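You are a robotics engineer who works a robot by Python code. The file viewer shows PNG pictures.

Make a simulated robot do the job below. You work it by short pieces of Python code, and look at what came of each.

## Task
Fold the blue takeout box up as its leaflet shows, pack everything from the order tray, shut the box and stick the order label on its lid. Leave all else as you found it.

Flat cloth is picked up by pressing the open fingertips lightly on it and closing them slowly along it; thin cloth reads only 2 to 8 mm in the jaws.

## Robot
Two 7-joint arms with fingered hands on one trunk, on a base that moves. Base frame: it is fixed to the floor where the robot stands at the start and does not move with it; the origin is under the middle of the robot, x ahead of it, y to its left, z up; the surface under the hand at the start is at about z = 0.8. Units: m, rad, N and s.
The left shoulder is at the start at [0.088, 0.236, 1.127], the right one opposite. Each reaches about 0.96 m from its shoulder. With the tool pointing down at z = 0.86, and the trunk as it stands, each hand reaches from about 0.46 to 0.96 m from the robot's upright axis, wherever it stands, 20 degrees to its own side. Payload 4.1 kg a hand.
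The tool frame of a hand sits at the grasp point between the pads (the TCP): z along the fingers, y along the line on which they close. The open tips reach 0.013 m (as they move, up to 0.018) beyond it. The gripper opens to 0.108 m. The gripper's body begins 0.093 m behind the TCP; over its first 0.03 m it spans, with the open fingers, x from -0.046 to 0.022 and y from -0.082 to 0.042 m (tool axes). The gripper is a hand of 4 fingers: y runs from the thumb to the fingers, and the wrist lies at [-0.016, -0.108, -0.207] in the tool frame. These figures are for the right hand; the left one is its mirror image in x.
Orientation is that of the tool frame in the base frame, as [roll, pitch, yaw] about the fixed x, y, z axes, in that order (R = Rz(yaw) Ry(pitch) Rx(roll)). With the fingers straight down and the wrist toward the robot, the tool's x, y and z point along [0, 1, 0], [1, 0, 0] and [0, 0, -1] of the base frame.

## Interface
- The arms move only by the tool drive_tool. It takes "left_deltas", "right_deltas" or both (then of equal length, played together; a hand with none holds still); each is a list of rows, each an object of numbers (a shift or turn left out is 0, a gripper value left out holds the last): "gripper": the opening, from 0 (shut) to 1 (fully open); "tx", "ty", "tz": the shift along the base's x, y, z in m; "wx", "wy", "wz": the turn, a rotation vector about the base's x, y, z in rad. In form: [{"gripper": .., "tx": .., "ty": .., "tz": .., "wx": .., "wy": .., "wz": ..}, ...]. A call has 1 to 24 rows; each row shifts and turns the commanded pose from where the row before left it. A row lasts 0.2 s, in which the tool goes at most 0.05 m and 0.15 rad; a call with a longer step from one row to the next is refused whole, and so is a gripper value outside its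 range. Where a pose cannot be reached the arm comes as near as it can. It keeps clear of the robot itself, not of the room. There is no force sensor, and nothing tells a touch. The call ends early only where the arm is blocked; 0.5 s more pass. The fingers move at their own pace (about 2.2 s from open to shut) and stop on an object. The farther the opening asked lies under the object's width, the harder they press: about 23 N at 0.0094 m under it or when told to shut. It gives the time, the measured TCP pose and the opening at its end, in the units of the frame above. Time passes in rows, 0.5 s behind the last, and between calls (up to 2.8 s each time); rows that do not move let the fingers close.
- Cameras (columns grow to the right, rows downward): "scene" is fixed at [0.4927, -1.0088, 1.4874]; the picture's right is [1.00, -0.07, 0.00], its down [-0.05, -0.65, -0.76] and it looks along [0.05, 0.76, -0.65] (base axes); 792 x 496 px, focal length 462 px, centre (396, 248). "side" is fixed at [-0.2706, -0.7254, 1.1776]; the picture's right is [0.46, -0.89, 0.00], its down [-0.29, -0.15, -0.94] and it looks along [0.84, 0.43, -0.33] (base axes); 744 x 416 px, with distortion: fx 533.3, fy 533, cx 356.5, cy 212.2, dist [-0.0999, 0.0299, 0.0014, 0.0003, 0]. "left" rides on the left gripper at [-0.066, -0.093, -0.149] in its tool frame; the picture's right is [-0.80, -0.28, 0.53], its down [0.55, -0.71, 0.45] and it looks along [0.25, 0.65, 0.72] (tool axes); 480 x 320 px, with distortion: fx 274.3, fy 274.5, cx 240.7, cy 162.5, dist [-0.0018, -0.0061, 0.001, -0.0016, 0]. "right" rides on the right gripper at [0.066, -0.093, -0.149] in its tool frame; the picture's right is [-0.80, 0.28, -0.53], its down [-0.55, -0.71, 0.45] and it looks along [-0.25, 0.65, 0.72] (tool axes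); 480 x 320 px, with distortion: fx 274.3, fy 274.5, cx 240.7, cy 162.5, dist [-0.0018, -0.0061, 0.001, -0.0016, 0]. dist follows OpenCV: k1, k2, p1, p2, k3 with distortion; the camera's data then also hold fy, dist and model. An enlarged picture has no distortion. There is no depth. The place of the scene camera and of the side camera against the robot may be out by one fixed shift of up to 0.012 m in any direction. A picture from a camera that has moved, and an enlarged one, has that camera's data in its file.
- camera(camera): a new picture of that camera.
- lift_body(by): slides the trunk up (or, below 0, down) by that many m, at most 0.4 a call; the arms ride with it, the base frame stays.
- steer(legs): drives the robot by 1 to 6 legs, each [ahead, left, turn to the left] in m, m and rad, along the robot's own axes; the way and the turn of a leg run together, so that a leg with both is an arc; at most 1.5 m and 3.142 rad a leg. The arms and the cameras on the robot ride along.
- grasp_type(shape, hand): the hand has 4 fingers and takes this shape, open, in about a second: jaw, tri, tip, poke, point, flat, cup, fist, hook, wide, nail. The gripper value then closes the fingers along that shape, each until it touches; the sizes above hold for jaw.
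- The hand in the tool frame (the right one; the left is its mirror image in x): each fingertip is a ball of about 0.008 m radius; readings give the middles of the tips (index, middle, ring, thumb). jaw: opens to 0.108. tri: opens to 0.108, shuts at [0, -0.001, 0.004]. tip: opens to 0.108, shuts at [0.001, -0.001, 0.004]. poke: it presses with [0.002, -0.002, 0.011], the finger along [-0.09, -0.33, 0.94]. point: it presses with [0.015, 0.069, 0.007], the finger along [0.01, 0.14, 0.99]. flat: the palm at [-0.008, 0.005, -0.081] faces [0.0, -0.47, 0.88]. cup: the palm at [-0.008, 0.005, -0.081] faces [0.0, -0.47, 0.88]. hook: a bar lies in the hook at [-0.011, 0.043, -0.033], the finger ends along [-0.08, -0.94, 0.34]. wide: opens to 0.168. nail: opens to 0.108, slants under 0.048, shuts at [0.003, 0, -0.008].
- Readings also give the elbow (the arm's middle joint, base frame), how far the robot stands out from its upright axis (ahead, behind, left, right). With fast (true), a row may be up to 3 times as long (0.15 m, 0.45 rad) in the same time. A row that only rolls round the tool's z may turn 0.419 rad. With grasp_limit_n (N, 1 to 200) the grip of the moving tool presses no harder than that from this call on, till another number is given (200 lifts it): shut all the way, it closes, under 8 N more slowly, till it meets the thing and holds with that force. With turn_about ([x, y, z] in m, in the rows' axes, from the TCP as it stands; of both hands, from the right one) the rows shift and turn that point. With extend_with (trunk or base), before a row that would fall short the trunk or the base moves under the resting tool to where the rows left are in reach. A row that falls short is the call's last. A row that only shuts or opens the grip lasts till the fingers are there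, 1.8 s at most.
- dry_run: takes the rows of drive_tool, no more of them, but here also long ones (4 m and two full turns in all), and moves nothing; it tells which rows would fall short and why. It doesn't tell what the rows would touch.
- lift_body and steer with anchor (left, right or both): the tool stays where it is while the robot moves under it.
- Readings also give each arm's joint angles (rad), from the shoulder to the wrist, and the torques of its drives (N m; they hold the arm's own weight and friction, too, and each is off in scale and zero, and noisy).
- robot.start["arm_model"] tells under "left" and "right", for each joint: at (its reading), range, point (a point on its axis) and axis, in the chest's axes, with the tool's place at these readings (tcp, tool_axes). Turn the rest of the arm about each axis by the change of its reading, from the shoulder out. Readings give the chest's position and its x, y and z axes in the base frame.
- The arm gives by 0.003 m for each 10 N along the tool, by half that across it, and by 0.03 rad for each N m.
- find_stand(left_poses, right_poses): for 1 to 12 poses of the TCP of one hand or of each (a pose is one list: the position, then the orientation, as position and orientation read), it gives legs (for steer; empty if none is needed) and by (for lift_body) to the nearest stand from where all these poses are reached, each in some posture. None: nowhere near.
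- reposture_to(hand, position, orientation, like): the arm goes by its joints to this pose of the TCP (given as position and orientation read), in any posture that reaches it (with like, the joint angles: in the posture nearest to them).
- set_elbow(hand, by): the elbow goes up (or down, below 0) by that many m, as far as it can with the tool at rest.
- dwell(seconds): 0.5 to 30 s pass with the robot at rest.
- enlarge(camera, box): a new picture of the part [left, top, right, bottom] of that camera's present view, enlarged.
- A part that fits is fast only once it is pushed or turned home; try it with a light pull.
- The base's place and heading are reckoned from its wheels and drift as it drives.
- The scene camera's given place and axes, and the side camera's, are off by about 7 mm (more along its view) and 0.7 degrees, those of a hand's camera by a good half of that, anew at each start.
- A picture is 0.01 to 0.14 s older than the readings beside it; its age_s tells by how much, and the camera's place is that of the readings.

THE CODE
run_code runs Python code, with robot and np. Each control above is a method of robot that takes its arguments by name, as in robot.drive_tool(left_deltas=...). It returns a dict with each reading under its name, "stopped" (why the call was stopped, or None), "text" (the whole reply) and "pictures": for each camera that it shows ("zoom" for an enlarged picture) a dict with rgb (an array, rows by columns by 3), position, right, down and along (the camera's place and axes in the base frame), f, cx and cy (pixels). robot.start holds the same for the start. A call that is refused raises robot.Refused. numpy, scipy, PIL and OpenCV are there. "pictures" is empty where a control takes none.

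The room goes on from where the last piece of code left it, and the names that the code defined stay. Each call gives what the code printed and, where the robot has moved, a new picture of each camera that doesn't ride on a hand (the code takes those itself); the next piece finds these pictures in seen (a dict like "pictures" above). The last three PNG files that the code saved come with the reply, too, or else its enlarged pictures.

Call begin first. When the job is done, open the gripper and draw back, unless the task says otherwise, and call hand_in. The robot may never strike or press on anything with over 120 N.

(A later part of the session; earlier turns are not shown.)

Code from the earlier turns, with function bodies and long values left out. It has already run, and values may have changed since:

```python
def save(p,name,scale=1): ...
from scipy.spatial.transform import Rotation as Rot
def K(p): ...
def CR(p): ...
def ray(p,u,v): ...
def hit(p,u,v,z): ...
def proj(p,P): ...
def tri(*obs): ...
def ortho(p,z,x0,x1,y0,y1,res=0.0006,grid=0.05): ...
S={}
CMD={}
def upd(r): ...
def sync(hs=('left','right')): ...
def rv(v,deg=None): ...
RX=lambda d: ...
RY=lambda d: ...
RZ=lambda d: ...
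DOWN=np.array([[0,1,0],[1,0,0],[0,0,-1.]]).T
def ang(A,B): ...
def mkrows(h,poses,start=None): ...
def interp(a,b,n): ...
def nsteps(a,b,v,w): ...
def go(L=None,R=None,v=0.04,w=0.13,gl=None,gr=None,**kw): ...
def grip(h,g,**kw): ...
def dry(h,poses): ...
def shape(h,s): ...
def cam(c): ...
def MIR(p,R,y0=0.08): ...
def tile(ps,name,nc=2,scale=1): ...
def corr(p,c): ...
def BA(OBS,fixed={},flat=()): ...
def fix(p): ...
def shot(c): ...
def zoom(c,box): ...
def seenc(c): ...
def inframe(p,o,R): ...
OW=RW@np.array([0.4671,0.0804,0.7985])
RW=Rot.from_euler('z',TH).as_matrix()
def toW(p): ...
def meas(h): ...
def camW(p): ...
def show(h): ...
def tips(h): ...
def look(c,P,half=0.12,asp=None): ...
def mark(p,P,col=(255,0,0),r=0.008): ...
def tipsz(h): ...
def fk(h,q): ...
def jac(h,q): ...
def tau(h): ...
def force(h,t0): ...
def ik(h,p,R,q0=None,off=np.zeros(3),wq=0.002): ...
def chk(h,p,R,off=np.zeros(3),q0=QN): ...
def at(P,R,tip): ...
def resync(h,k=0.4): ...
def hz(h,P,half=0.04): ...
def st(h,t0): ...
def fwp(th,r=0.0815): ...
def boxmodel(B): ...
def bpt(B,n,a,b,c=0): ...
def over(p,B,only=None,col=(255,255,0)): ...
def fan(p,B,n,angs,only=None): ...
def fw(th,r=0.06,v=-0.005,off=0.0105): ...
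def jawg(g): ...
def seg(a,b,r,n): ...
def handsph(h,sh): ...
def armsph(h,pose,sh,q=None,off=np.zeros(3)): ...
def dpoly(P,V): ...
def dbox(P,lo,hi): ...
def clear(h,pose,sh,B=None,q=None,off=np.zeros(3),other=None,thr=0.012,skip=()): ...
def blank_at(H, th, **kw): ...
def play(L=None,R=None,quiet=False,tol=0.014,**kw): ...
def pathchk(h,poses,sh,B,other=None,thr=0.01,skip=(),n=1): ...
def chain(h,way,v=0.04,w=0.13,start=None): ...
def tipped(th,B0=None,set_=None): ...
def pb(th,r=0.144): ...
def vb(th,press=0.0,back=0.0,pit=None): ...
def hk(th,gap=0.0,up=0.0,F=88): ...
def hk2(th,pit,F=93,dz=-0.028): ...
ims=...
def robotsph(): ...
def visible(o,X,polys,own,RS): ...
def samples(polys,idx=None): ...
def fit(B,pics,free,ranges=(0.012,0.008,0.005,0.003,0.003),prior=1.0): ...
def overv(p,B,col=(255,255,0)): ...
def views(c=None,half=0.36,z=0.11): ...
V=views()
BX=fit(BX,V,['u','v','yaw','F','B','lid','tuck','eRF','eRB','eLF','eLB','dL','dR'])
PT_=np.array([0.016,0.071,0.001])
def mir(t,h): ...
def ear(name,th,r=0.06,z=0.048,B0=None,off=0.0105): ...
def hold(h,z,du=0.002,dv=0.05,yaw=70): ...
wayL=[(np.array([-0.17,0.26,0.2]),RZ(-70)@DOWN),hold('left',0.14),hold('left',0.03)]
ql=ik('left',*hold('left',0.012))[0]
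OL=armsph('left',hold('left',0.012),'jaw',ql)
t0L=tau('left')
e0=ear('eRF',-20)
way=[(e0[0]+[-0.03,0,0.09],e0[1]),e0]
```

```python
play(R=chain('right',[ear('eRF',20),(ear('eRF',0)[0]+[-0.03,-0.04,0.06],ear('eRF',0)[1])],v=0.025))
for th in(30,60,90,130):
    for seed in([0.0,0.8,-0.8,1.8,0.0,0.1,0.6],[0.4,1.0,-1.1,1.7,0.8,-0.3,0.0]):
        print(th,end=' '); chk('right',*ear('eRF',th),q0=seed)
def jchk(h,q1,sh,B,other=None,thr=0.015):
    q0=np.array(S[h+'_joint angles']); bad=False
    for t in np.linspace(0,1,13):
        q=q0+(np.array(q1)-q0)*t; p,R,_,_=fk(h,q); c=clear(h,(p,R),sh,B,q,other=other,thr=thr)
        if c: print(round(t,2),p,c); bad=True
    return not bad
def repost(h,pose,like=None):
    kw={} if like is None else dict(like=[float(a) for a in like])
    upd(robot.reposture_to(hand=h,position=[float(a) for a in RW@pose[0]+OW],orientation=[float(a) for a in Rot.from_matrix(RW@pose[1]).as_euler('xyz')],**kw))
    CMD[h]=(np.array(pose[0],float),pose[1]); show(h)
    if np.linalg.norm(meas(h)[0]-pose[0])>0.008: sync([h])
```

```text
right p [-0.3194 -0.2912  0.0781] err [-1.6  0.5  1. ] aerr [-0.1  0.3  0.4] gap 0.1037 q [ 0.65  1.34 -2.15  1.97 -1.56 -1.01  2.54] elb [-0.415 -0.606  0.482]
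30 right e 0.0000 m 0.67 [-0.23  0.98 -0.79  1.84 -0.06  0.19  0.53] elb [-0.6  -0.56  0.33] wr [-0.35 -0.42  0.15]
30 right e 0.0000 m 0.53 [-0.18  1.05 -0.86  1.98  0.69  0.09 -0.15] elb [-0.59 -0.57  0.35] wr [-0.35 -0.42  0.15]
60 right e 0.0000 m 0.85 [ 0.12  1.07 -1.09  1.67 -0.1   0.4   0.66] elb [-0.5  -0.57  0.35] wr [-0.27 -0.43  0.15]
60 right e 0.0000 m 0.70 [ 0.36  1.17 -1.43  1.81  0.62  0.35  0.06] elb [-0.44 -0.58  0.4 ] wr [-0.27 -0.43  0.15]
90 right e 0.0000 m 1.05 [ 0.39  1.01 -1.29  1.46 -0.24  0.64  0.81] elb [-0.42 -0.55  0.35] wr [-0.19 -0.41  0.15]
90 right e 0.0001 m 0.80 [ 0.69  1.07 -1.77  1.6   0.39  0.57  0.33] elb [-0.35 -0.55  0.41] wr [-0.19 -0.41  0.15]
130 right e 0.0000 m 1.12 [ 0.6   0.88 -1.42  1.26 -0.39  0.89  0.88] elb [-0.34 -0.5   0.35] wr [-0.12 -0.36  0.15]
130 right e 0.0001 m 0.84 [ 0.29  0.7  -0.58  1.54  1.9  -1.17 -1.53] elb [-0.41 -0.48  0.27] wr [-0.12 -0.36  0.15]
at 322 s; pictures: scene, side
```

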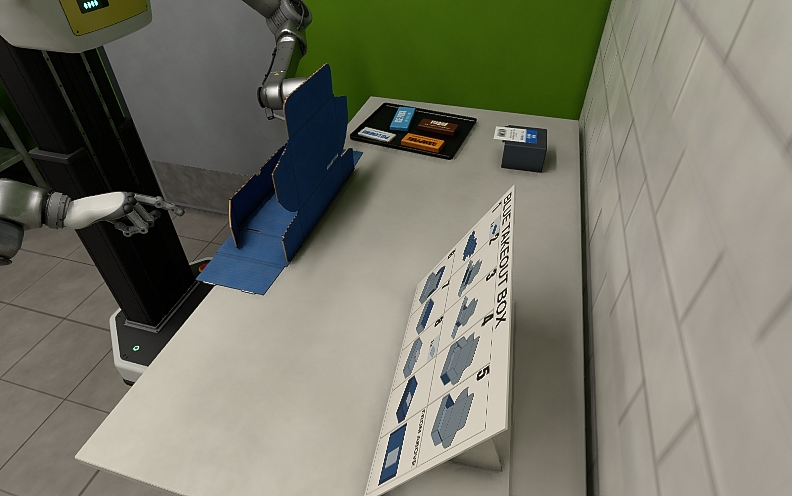

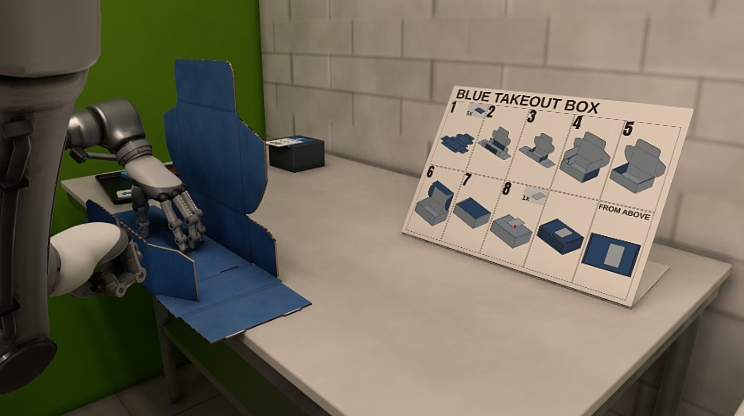

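```python
e=ear('eRF',40); ps=(e[0]+[-0.03,-0.06,0.06],e[1])
q=chk('right',*ps,q0=[0.0,1.05,-1.0,1.75,0.0,0.3,0.6])
if jchk('right',q,'point',dict(BX,eRF=45)):
    repost('right',ps,q)
    go(R=ear('eRF',30),v=0.025,quiet=True); resync('right')
    play(R=[ear('eRF',t) for t in list(np.arange(36,129,6))+[129]])
    V=views(half=0.25,z=0.05); fit(dict(BX,eRF=128),V,['u','v','yaw','F','eRF']); ims=[overv(p,dict(BX,eRF=128)) for p in V]
    play(R=[ear('eRF',t) for t in np.arange(121,55,-8)],quiet=True)
    V=views(half=0.25,z=0.05); BX=fit(dict(BX,eRF=88),V,['u','v','yaw','F','eRF'])
    tile(ims+[overv(p,BX) for p in V],'a.png')
```

```text
right e 0.0000 m 0.58 [-0.26  1.23 -0.76  1.93  0.02  0.33  0.55] elb [-0.6  -0.6   0.41] wr [-0.36 -0.48  0.21]
right p [-0.2583 -0.3176  0.0767] err [-0.8 -1.4 -0.2] aerr [ 0.  -0.1 -0.1] gap 0.1037 q [-0.29  1.23 -0.74  1.94 -0.    0.33  0.57] elb [-0.603 -0.605  0.41 ]
right p [-0.1581 -0.1731  0.0185] err [-0.7  0.6  1.8] aerr [0.4 0.3 0. ] gap 0.0 q [ 0.67  0.92 -1.58  1.33 -0.21  0.82  0.77] elb [-0.327 -0.511  0.371]
{'u': -0.1503, 'v': -0.0215, 'yaw': -0.2, 'F': 88.5, 'eRF': 127.0}
{'u': -0.1499, 'v': -0.0217, 'yaw': -0.2, 'F': 86.4, 'eRF': 89.8}
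at 335 s; pictures: scene, side, a.png
```

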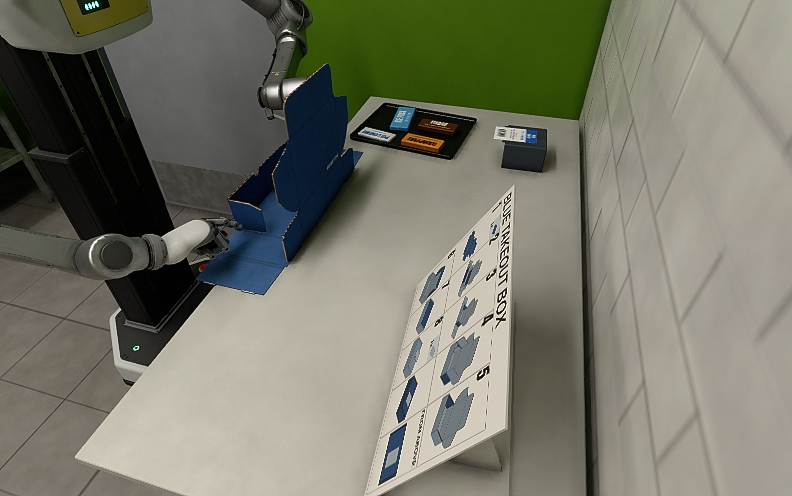

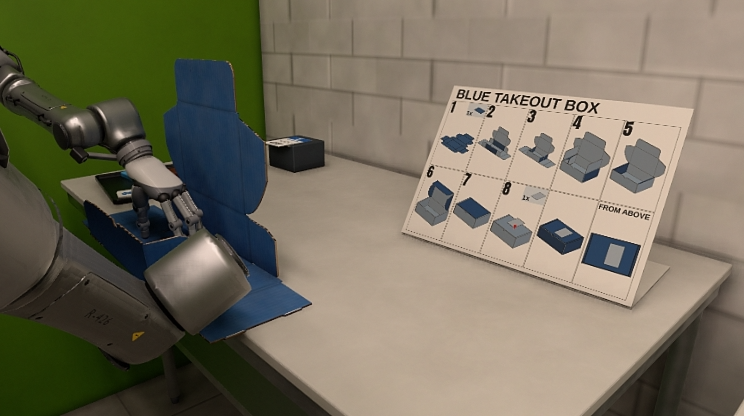

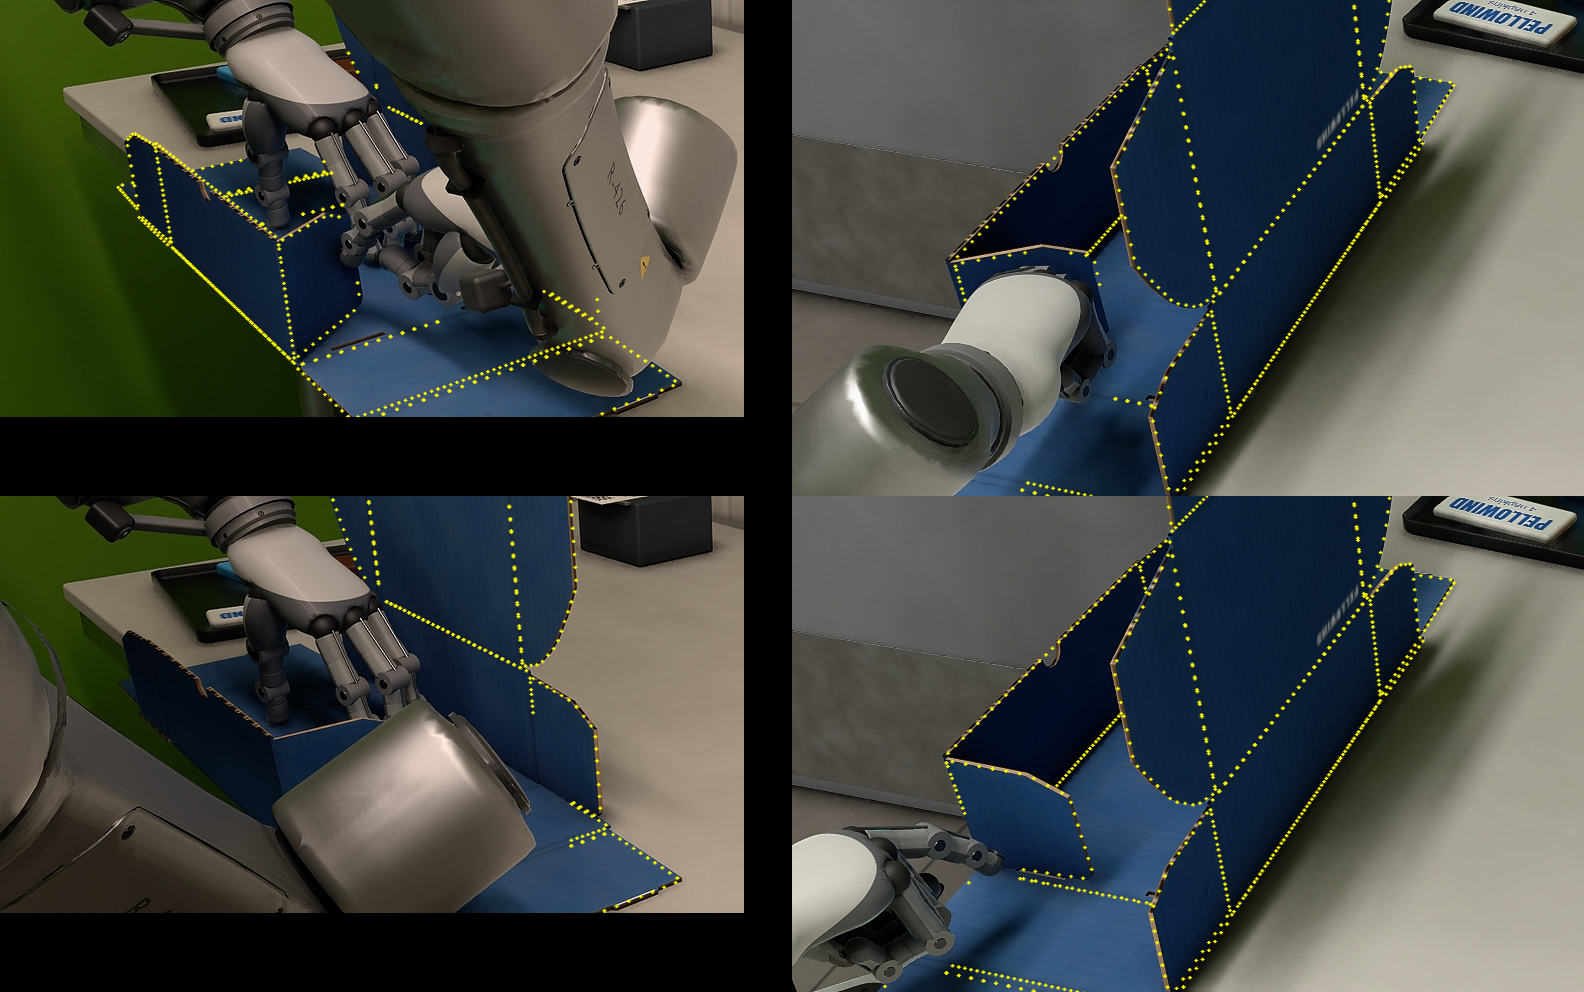

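```python
def ear(name,th,r=0.06,z=0.048,B0=None,off=0.0105):
    B=dict(B0 or BX,**{name:th}); s=1 if name[1]=='L' else -1; t=-1 if name[2]=='F' else 1; h='left' if s>0 else 'right'
    yaw=np.interp(th,[0,90,135],[45,80,100]) if t<0 else np.interp(th,[0,45,90,135],[105,100,88,82])
    R=RZ(B['yaw']-s*yaw)@RY(-22)@DOWN
    return at(bpt(B,name,t*(0.084+z),s*(0.123+r),-off),R,mir(PT_,h))
e=ear('eRB',-8); OL=armsph('left',meas('left'),'jaw',S['left_joint angles'])
way=[(e[0]+[-0.06,-0.07,0.01],RZ(90)@RY(-22)@DOWN),(e[0]+[0.0,-0.05,0.0],e[1]),e]
pathchk('right',chain('right',way),'point',BX,thr=0.008)
ths=list(range(0,131,10))
pathchk('right',[ear('eRB',t) for t in ths],'point',[dict(BX,eRB=t) for t in ths],other=OL,thr=0.008,skip=('eRB',))
r=dry('right',way+[ear('eRB',t) for t in range(0,131,10)])
```

```text
5 e 0.008 m 0.02 [ 0.94  0.56 -2.55  0.28  0.61  1.58  0.58] []
6 e 0.003 m 0.02 [ 0.95  0.53 -2.55  0.28  0.62  1.57  0.6 ] []
7 e 0.000 m 0.06 [ 1.    0.53 -2.5   0.41  0.57  1.49  0.59] []
13 e 0.000 m 0.99 [ 0.69  0.95 -1.57  1.42 -0.12  0.53  0.85] ['palm-dR 4']
right hand would fall short: row 2 (row 2: the arm is stretched; short by 0.009 m and 0.035 rad; another posture of the arm reaches the last pose; with extend_with the robot looks for a place from which the rows are in reach)
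right fingertips at the last pose, as now bent (base frame): [[0.312, -0.153, 0.847], [0.29, -0.246, 0.876], [0.301, -0.259, 0.881], [0.295, -0.191, 0.861]]
at 337 s; pictures: scene, side
```

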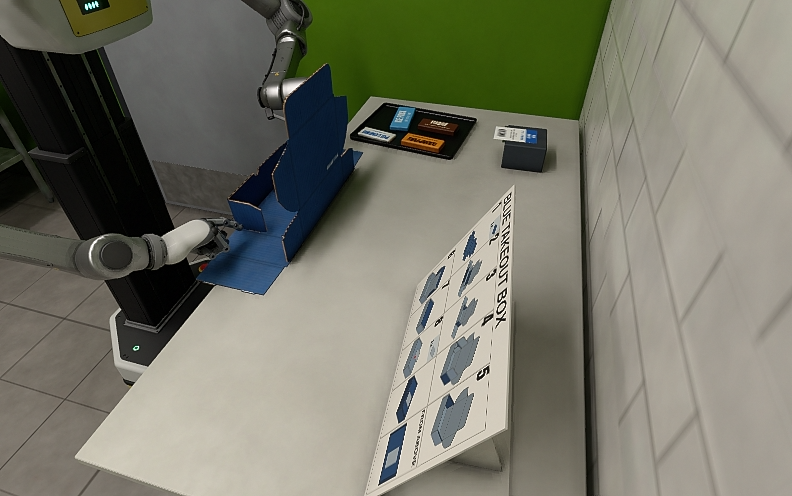

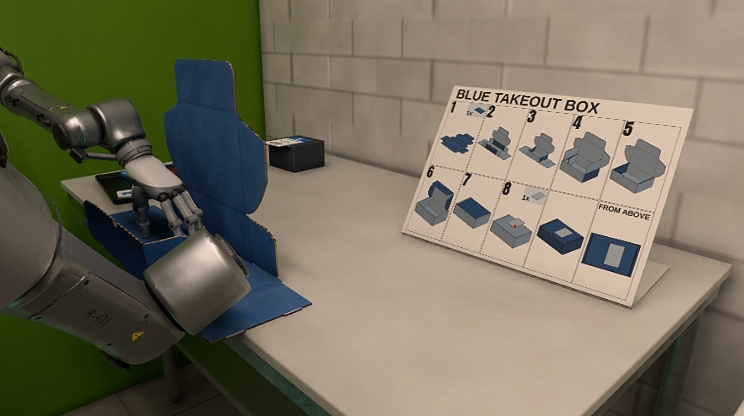

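```python
def ear(name,th,r=0.06,z=0.048,B0=None,off=0.0105):
    B=dict(B0 or BX,**{name:th}); s=1 if name[1]=='L' else -1; t=-1 if name[2]=='F' else 1; h='left' if s>0 else 'right'
    yaw=np.interp(th,[0,90,135],[45,80,100]) if t<0 else np.interp(th,[0,45,90,135],[93,92,84,75])
    R=RZ(B['yaw']-s*yaw)@RY(-22)@DOWN
    return at(bpt(B,name,t*(0.084+z),s*(0.123+r),-off),R,mir(PT_,h))
e=ear('eRB',-8)
way=[(e[0]+[-0.08,-0.05,0.01],RZ(85)@RY(-22)@DOWN),(e[0]+[0.0,-0.045,0.0],e[1]),e]
pathchk('right',chain('right',way),'point',BX,thr=0.005)
pathchk('right',[ear('eRB',t) for t in ths],'point',[dict(BX,eRB=t) for t in ths],other=OL,thr=0.005,skip=('eRB',))
r=dry('right',way+[ear('eRB',t) for t in range(0,131,10)])
if 'every row' in r['text']:
    play(R=chain('right',way,v=0.025))
    play(R=[ear('eRB',t) for t in list(np.arange(-3,129,6))+[129]])
    V=views(half=0.25,z=0.05); fit(dict(BX,eRB=128),V,['u','v','yaw','F','B','eRB']); ims=[overv(V[1],dict(BX,eRB=128))]
    play(R=[ear('eRB',t) for t in np.arange(121,70,-8)],quiet=True)
    go(R=(CMD['right'][0]+[-0.07,-0.1,0.08],RZ(60)@RY(-20)@DOWN),quiet=True)
    V=views(half=0.25,z=0.05); BX=fit(dict(BX,eRB=88),V,['u','v','yaw','F','B','lid','eRF','eRB'])
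    tile(ims+[overv(V[1],BX)],'a.png')
```

```text
8 e 0.000 m 0.71 [ 0.81  0.77 -1.62  0.74 -0.17  1.16  0.84] []
13 e 0.000 m 1.02 [ 0.56  0.97 -1.41  1.49 -0.24  0.42  0.95] []
every row is in reach
right fingertips at the last pose, as now bent (base frame): [[0.311, -0.153, 0.847], [0.279, -0.242, 0.876], [0.288, -0.257, 0.881], [0.29, -0.189, 0.861]]
right p [-0.0284 -0.2658  0.0214] err [ 0.9  2.5 -2.7] aerr [-0.4 -0.1 -0.1] gap 0.1036 q [ 0.81  0.8  -1.61  0.79 -0.18  1.13  0.84] elb [-0.281 -0.466  0.372]
right p [-0.1225 -0.1865  0.0241] err [-1.9 -3.2  1. ] aerr [ 0.3 -0.2 -0.1] gap 0.1036 q [ 0.56  1.   -1.44  1.52 -0.18  0.42  0.89] elb [-0.364 -0.538  0.372]
{'u': -0.1475, 'v': -0.0182, 'yaw': 0.1, 'F': 89.0, 'B': 92.8, 'eRB': 123.7}
{'u': -0.1462, 'v': -0.0186, 'yaw': -0.3, 'F': 81.3, 'B': 92.0, 'lid': -2.8, 'eRF': 85.1, 'eRB': 95.8}
at 352 s; pictures: scene, side, a.png
```

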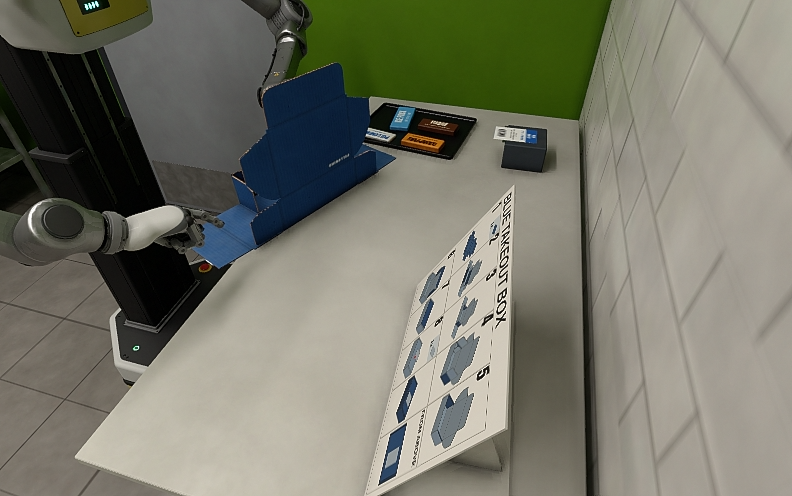

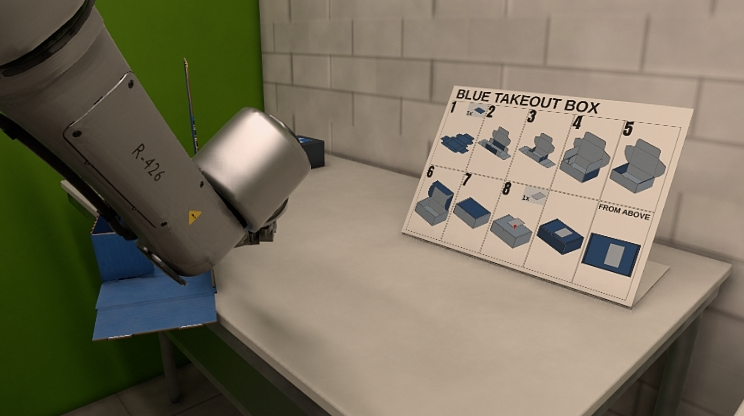

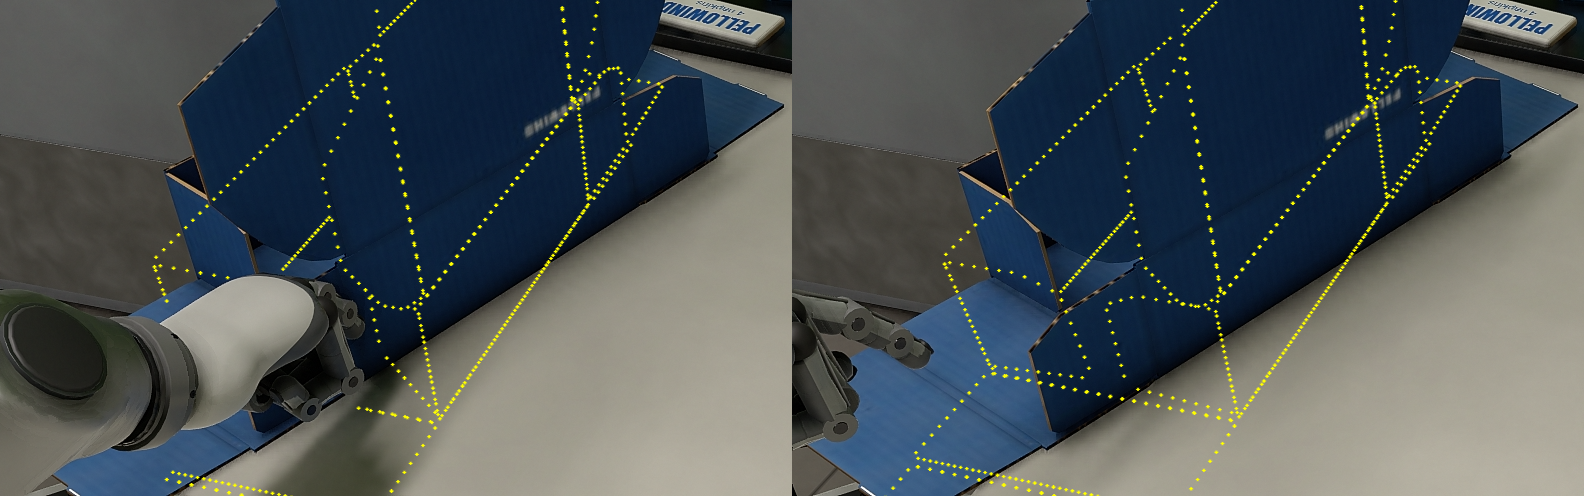

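```python
go(R=(CMD['right'][0]+[-0.05,-0.05,0.15],None),quiet=True)
V=views(half=0.42)
BX.update(u=-0.15,v=-0.015,yaw=-23,F=87,B=90,lid=0,eRF=90,eRB=0)
BX=fit(BX,V,['u','v','yaw'],ranges=(0.03,0.025,0.02,0.012,0.008),prior=0.2)
BX=fit(BX,V,['u','v','yaw','F','B','lid','eRF','eRB'])
st('left',t0L); print(tips('left'))
tile([overv(p,BX) for p in V]+[overv(shot('left'),BX),overv(shot('right'),BX)],'a.png')
```

```text
{'u': -0.1571, 'v': 0.026, 'yaw': -23.0}
{'u': -0.1558, 'v': 0.0266, 'yaw': -23.0, 'F': 86.4, 'B': 90.1, 'lid': 2.4, 'eRF': 88.3, 'eRB': 1.1}
err [ 2.5 -2.7  8.2] idx [-0.1332 -0.0341  0.0147] th [-0.1579  0.0847  0.0128] F [ -0.5   0.3 -12.8]
[[-0.1332 -0.0341  0.0147]
 [-0.1149 -0.027   0.0129]
 [-0.0986 -0.0222  0.0169]
 [-0.1579  0.0847  0.0128]]
at 357 s; pictures: scene, side, a.png
```

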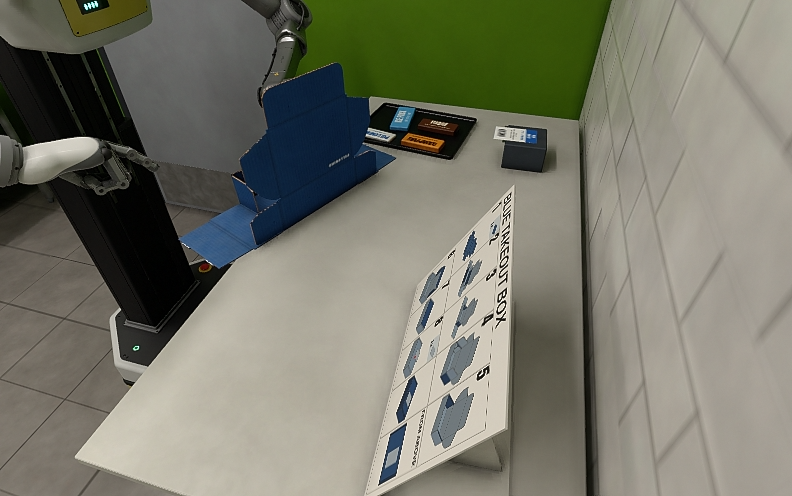

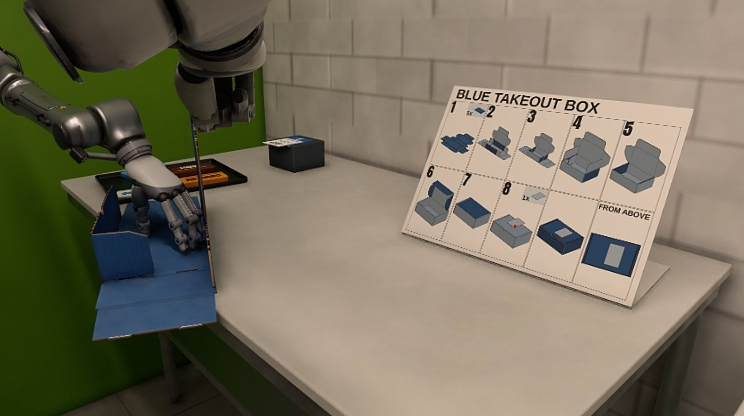

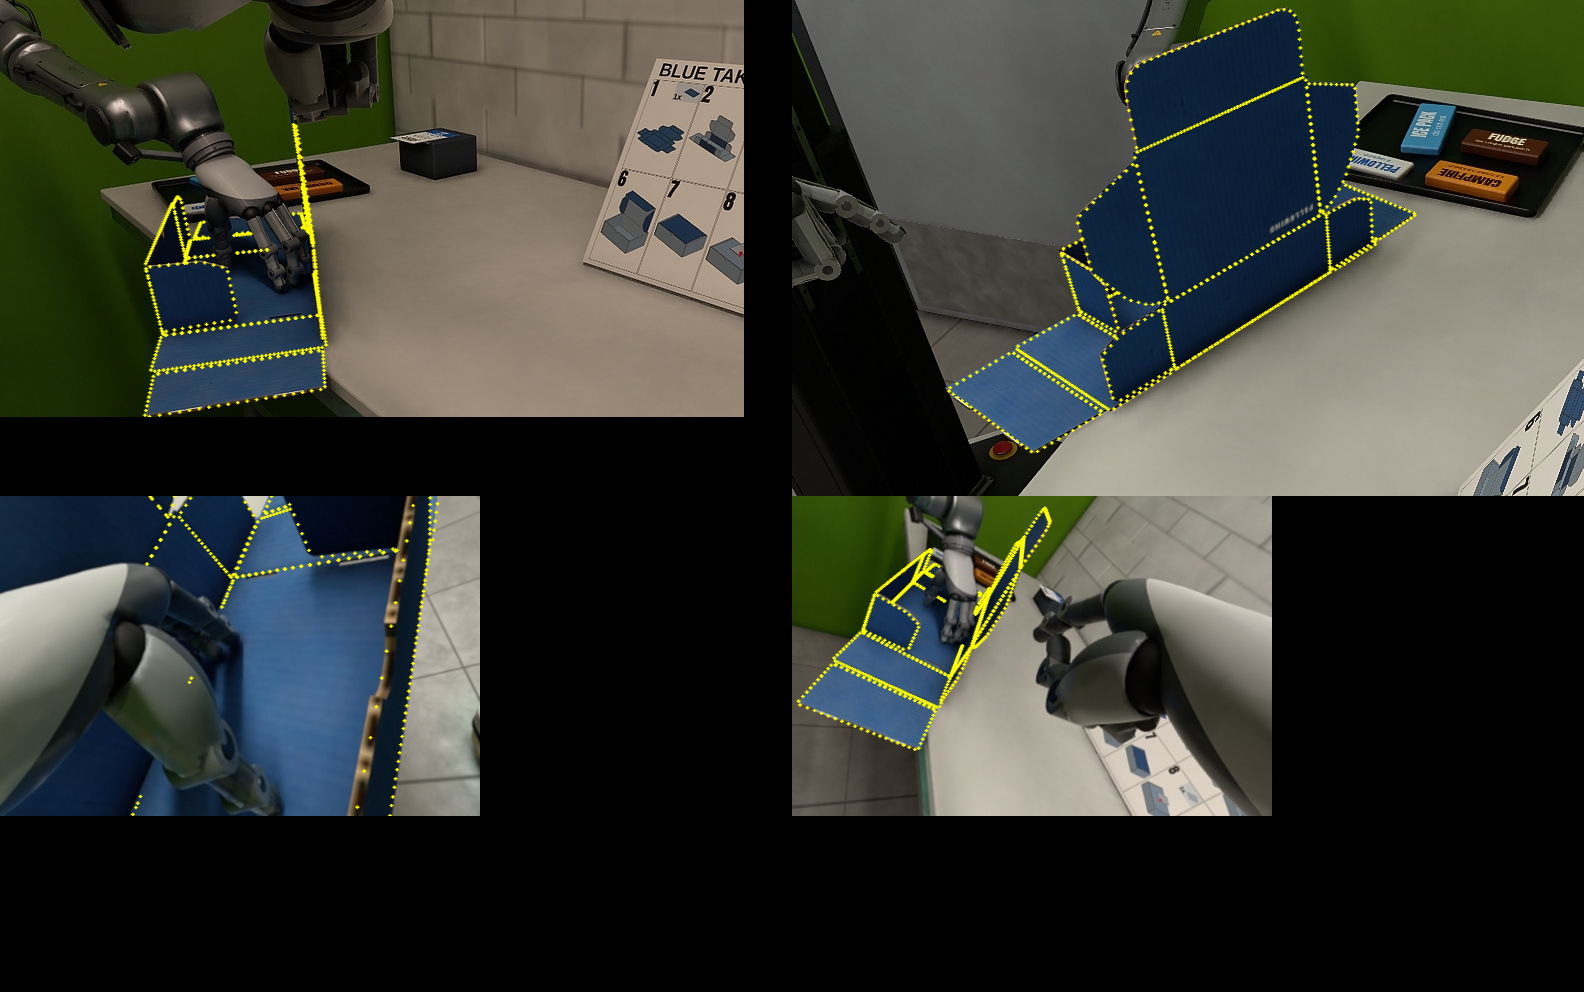

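```python
ims=[look('side',bpt(BX,'base',0.07,-0.17),0.05),look('scene',bpt(BX,'base',0.08,-0.17),0.05)]
def pinchF(h,z=0.05,dv=0.0,B=None):
    B=B or BX; R=RZ(B['yaw'])@DOWN
    return at(bpt(B,'F',-0.084-z,dv),R,[0,-0.002,0.003])
p0=CMD['left']
way=[(p0[0]+[-0.008,0.005,0.04],p0[1]),(p0[0]+[-0.02,0.02,0.125],p0[1]),pinchF('left',0.135)]
pathchk('left',chain('left',way),'jaw',BX,thr=0.004,skip=('base','table'))
r=dry('left',way+[pinchF('left')])
if 'every row' in r['text']:
    play(L=chain('left',way[:1],v=0.008),quiet=True); play(L=chain('left',way[1:],v=0.025)); resync('left')
    grip('left',0.5,quiet=True); go(L=pinchF('left'),v=0.02)
    V=views(half=0.42); BX=fit(BX,V,['u','v','yaw','F','B','lid']); ims+=[overv(p,BX) for p in V]
tile(ims,'a.png')
```

```text
11 e 0.000 m 0.10 [ 0.29  0.63 -1.19  2.41 -0.04 -1.51  0.99] []
every row is in reach
left fingertips at the last pose, as now bent (base frame): [[0.307, 0.005, 0.85], [0.321, 0.019, 0.849], [0.334, 0.031, 0.852], [0.233, 0.1, 0.851]]
left p [-0.2389  0.0606  0.1401] err [ 0.2 -1.3  0.9] aerr [ 0.  -0.2  0.2] gap 0.1028 q [ 0.29  0.64 -1.21  2.42 -0.06 -1.52  1.01] elb [-0.434  0.426  0.245]
left p [-0.2355  0.0607  0.0538] err [-1.3  0.9 -0.6] aerr [ 0.2 -0.   0.1] gap 0.0535 q [ 0.21  0.63 -1.24  2.18 -0.16 -1.26  1.03] elb [-0.467  0.426  0.238]
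{'u': -0.1556, 'v': 0.0267, 'yaw': -23.1, 'F': 86.4, 'B': 90.2, 'lid': 2.4}
at 368 s; pictures: scene, side, a.png
```

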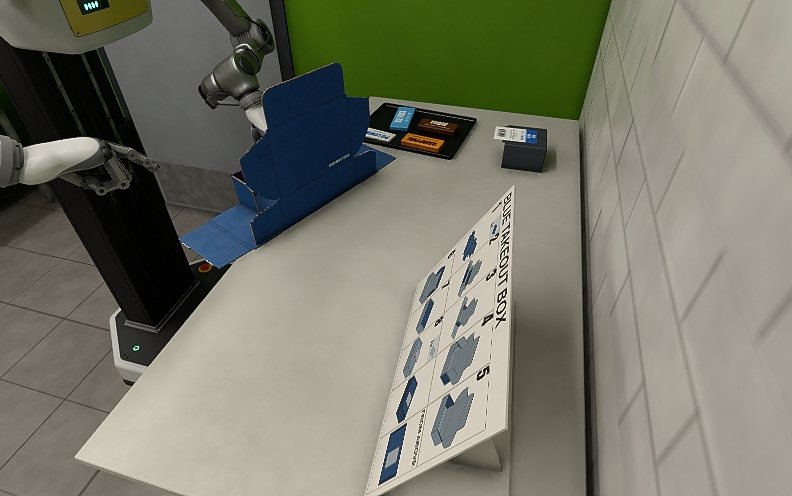

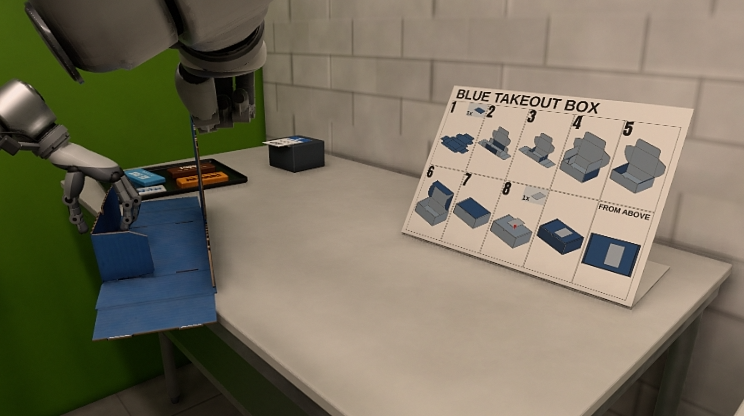

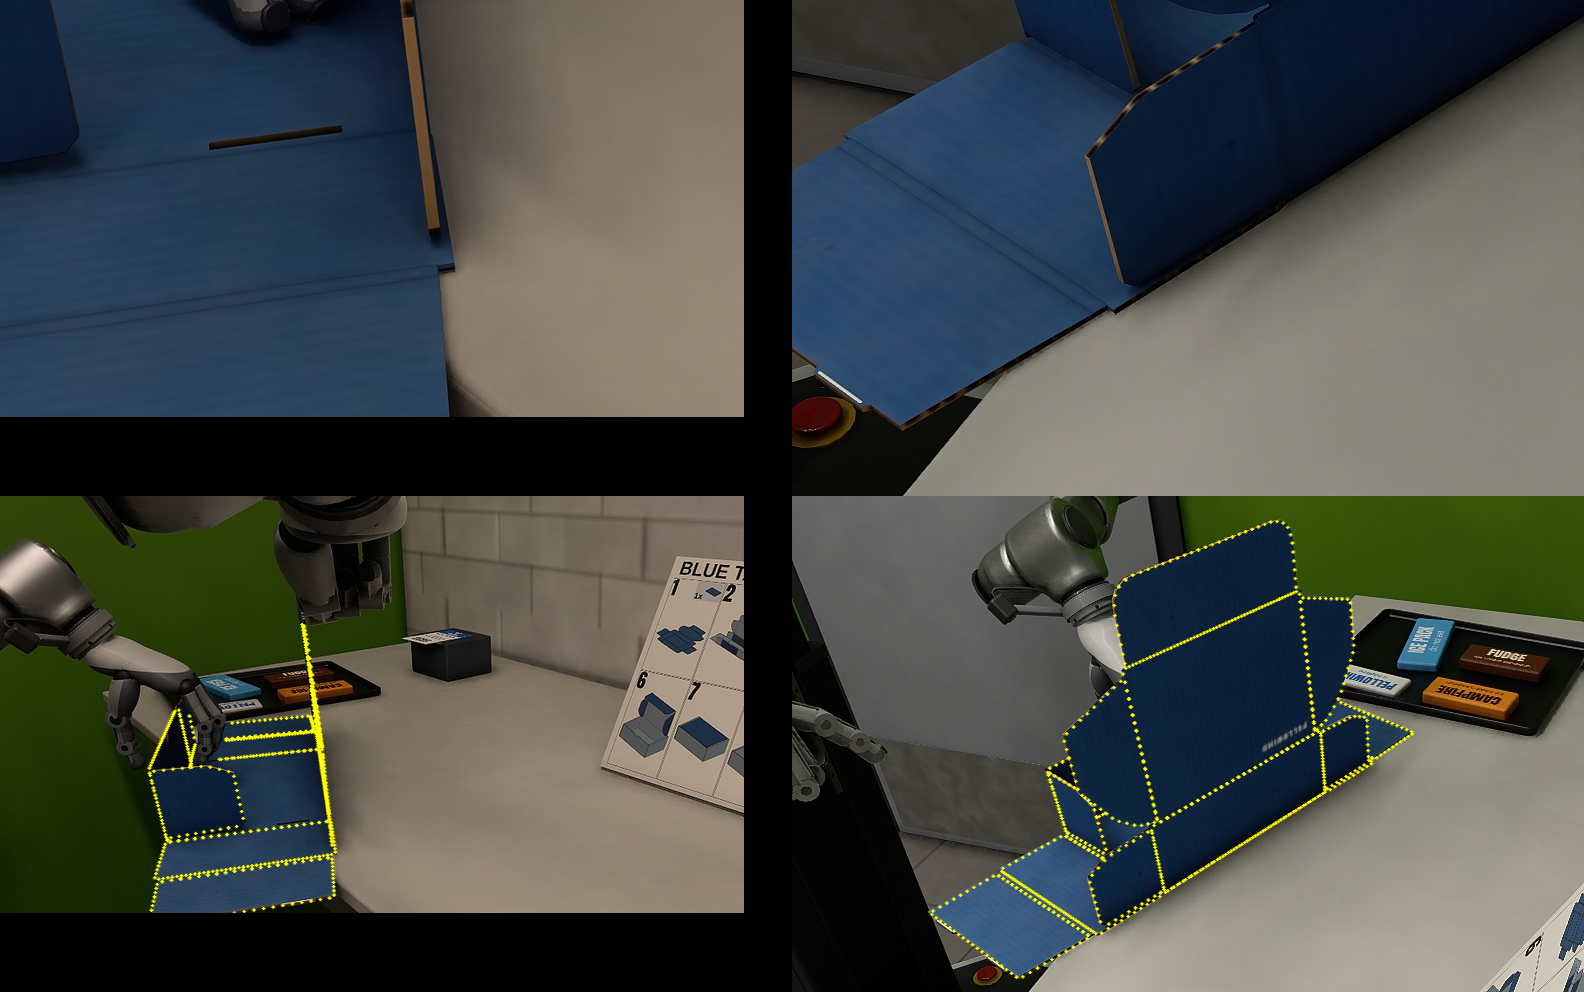

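```python
grip('left',0.0,grasp_limit_n=20,quiet=True)
B1=dict(BX,u=-0.145,v=-0.015); B2=dict(BX,u=-0.135,v=-0.03,yaw=0)
play(L=chain('left',[pinchF('left',B=B1),pinchF('left',B=B2)],v=0.006,w=0.03))
V=views(half=0.42); Bt=fit(B2,V,['u','v','yaw'],ranges=(0.03,0.025,0.02,0.012,0.008),prior=0.2); Bt=fit(Bt,V,['u','v','yaw','F','B','lid'])
tile([overv(p,Bt) for p in V],'a.png')
```

```text
left p [-0.2195 -0.0283  0.0558] err [0.6 1.7 1.4] aerr [ 0.1 -0.  -0.1] gap 0.0 q [ 0.21  0.25 -1.23  1.96 -0.35 -1.6   1.26] elb [-0.464  0.288  0.186]
{'u': -0.1395, 'v': -0.0198, 'yaw': 4.7}
{'u': -0.1389, 'v': -0.021, 'yaw': 4.8, 'F': 88.5, 'B': 95.1, 'lid': -0.3}
at 375 s; pictures: scene, side, a.png
```

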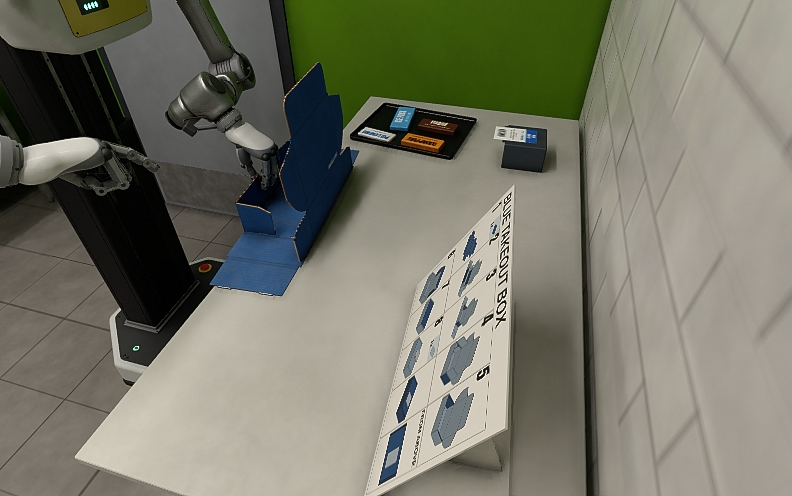

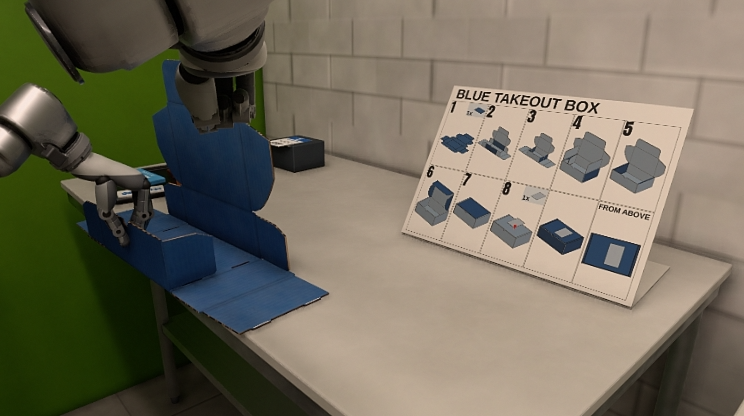

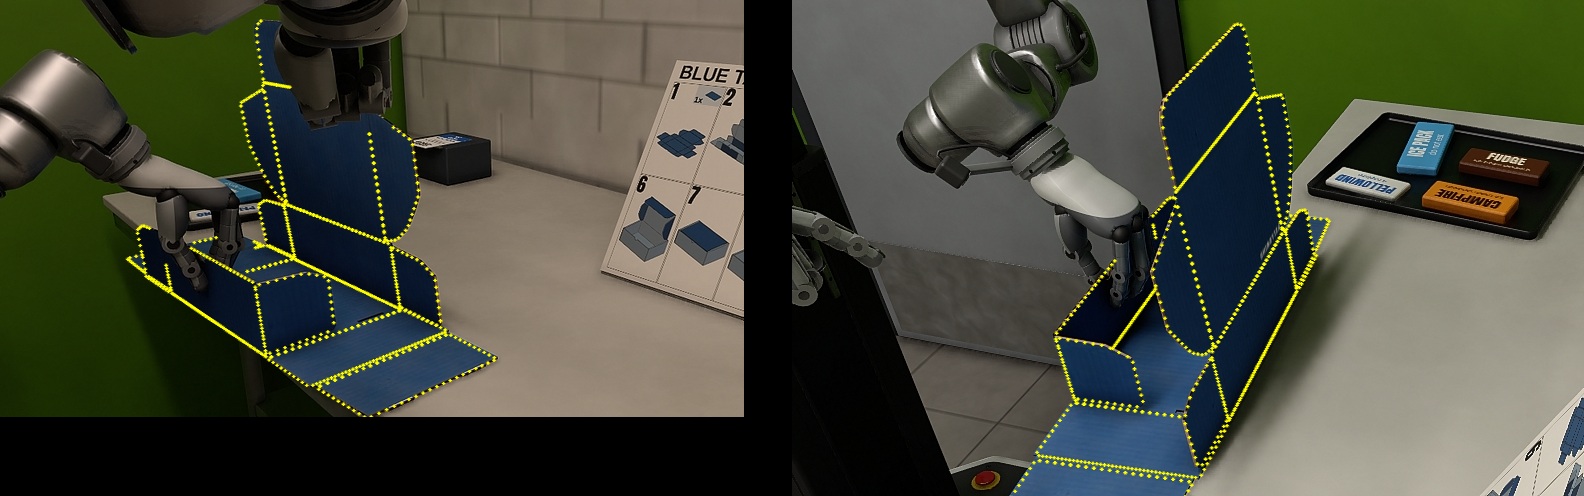

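```python
play(L=chain('left',[pinchF('left',B=dict(B2,u=-0.132,v=-0.022,yaw=-5))],v=0.004,w=0.02),quiet=True)
grip('left',0.6,quiet=True); go(L=(CMD['left'][0]+[0,0,0.075],None),v=0.025,quiet=True)
V=views(half=0.42); BX=fit(dict(Bt,yaw=0,v=-0.022,u=-0.136),V,['u','v','yaw'],ranges=(0.02,0.012,0.008),prior=0.2); BX=fit(BX,V,['u','v','yaw','F','B','lid','eRF'])
def hold(h,z,du=0.002,dv=0.05,yaw=70,lean=0,tilt=1.5):
    s=1 if h=='left' else -1
    p=bpt(BX,'base',du,s*dv); return (np.array([p[0],p[1],z]),RZ(BX['yaw'])@RY(lean)@RZ(-s*yaw)@RY(-tilt)@DOWN)
way=[hold('left',0.13,-0.02,0.03),hold('left',0.03,0.0,0.03,lean=5)]
pathchk('left',chain('left',way),'jaw',BX,thr=0.003,skip=('base','table'))
play(L=chain('left',way[:1]),quiet=True); grip('left',1.0,quiet=True); play(L=chain('left',way[1:],v=0.025)); resync('left')
go(L=hold('left',0.024,0.026,0.03,lean=5),v=0.006,quiet=True); t0L=tau('left')
V=views(half=0.36); BX=fit(BX,V,['u','v','yaw','F','B','lid']); print(tips('left'))
tile([overv(p,BX) for p in V],'a.png')
```

```text
{'u': -0.1369, 'v': -0.0124, 'yaw': 0.9}
{'u': -0.1364, 'v': -0.0124, 'yaw': 1.0, 'F': 88.0, 'B': 95.7, 'lid': -0.2, 'eRF': 87.3}
11 e 0.000 m 0.66 [ 0.62  0.65 -1.23  1.86  0.83 -0.78  0.07] []
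left p [-0.1355  0.0199  0.0325] err [1.4 2.2 2.5] aerr [-0.2 -0.1 -0.1] gap 0.1047 q [ 0.63  0.66 -1.25  1.87  0.82 -0.77  0.09] elb [-0.323  0.421  0.31 ]
{'u': -0.1307, 'v': -0.0131, 'yaw': 1.1, 'F': 88.2, 'B': 91.3, 'lid': 6.6}
[[-0.0976 -0.0415  0.0193]
 [-0.0809 -0.0356  0.0183]
 [-0.0624 -0.0283  0.0199]
 [-0.1263  0.0783  0.0202]]
at 387 s; pictures: scene, side, a.png
```

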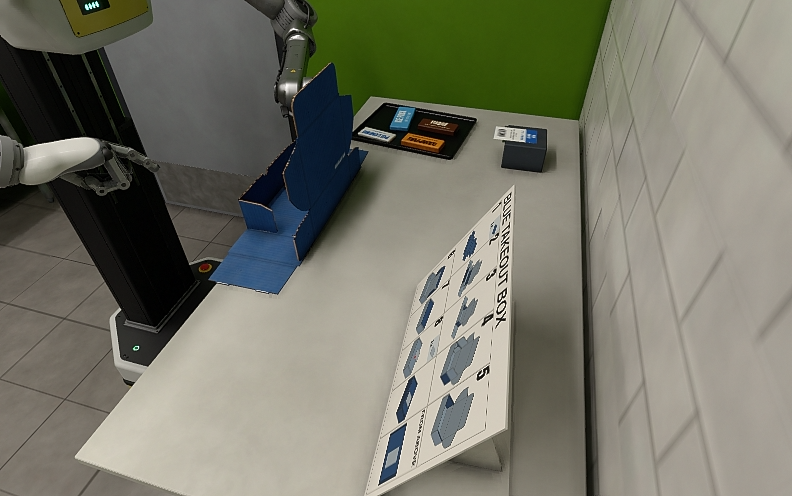

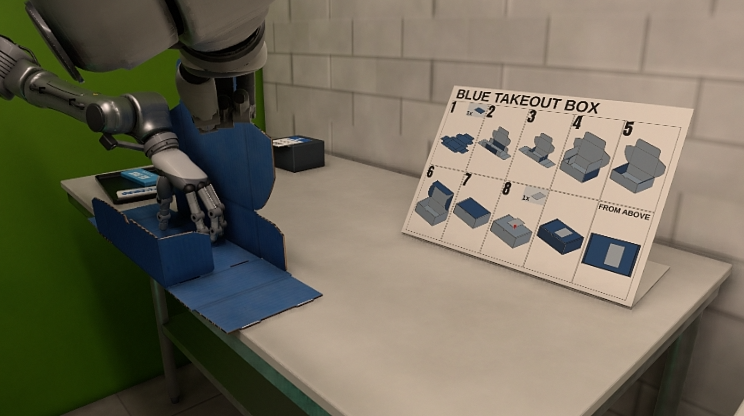

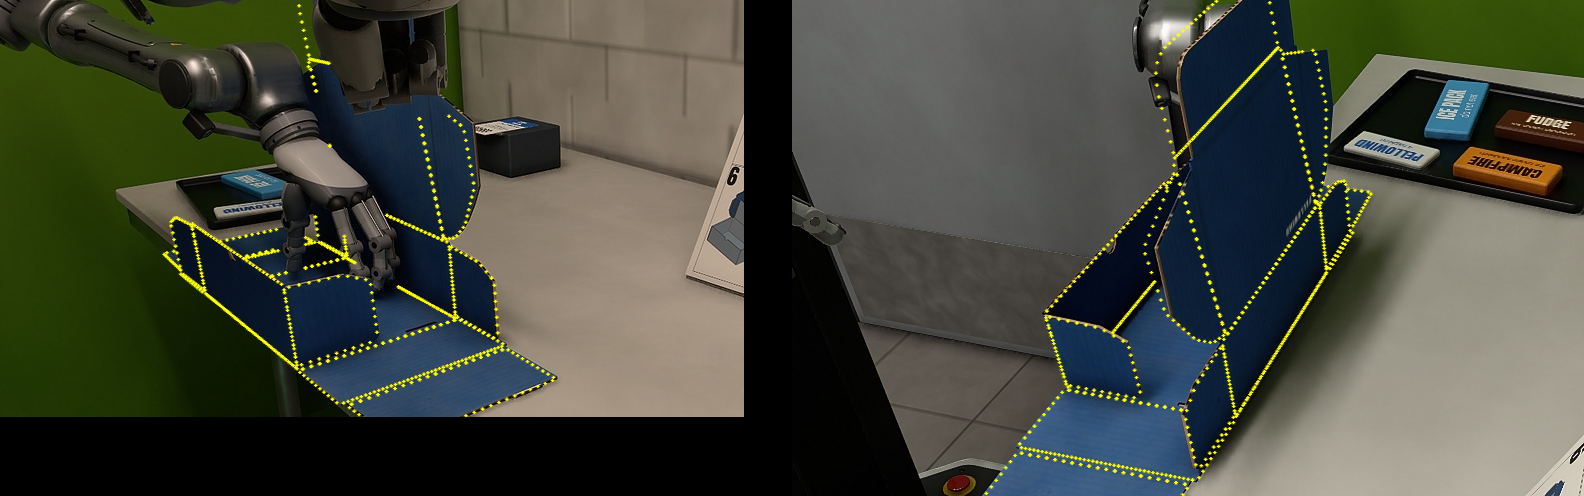

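```python
BX['lid']=0
p,R=CMD['left']
go(L=(np.array([p[0],p[1],0.004]),R),v=0.004,quiet=True); st('left',t0L)
go(L=(np.array([p[0],p[1],0.004]),RY(2)@R),w=0.02,quiet=True); st('left',t0L); print(tips('left')[:,2])
EK=dict(r=0.066,z=0.036)
e=ear('eRB',-9,**EK)
way=[(e[0]+[-0.09,-0.06,0.05],RZ(85)@RY(-22)@DOWN),(e[0]+[0.0,-0.045,0.0],e[1]),e]
pathchk('right',chain('right',way),'point',BX,thr=0.004)
r=dry('right',way)
if 'every row' in r['text']:
    play(R=chain('right',way,v=0.03)); resync('right'); t0=tau('right'); ims=[]
    for th in(0,12,24):
        go(R=ear('eRB',th,**EK),v=0.004,quiet=True); st('right',t0)
        p=look('scene',bpt(BX,'base',0.06,-0.15,0.04),0.11); fit(dict(BX,eRB=th),[p],['u','v','B','eRB']); ims.append(overv(p,dict(BX,eRB=th)))
    tile(ims,'a.png')
```

```text
err [ 1.8 -1.4 11.7] idx [-0.0963 -0.0436  0.0148] th [-0.1247  0.078   0.0118] F [  2.1  -1.2 -27.9]
err [ 2.1  0.1 12.6] idx [-0.0959 -0.0421  0.0157] th [-0.1252  0.0773  0.0116] F [  1.5  -4.4 -28.7]
[0.0157 0.0131 0.0149 0.0116]
9 e 0.004 m 0.02 [ 0.92  0.56 -2.55  0.3   0.74  1.48  0.64] []
10 e 0.000 m 0.06 [ 0.96  0.56 -2.5   0.41  0.7   1.42  0.63] []
11 e 0.000 m 0.10 [ 1.02  0.59 -2.47  0.57  0.67  1.31  0.59] []
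every row is in reach
right fingertips at the last pose, as now bent (base frame): [[0.372, -0.265, 0.836], [0.37, -0.361, 0.865], [0.383, -0.372, 0.87], [0.363, -0.307, 0.85]]
right p [-0.0035 -0.2613  0.0107] err [-1.1  1.2 -1.6] aerr [-0.3  0.  -0.3] gap 0.0 q [ 0.9   0.65 -1.91  0.53  0.11  1.26  0.75] elb [-0.248 -0.414  0.361]
err [-2.2  2.1  1.6] idx [-0.0345 -0.2004  0.0381] th [-0.0275 -0.2438  0.0536] F [-0.4  0.5 -0.1]
{'u': -0.129, 'v': -0.0157, 'B': 91.5, 'eRB': 0.7}
err [-1.7  0.2  1.8] idx [-0.047  -0.2046  0.0392] th [-0.0412 -0.2468  0.0534] F [-1.3  0.1  0.1]
{'u': -0.1289, 'v': -0.0156, 'B': 91.6, 'eRB': 12.2}
err [-1.4 -0.8  0.9] idx [-0.061  -0.2035  0.0372] th [-0.0548 -0.246   0.0522] F [-2.5  0.7 -0.4]
{'u': -0.1289, 'v': -0.0156, 'B': 91.6, 'eRB': 23.5}
at 397 s; pictures: scene, side, a.png
```

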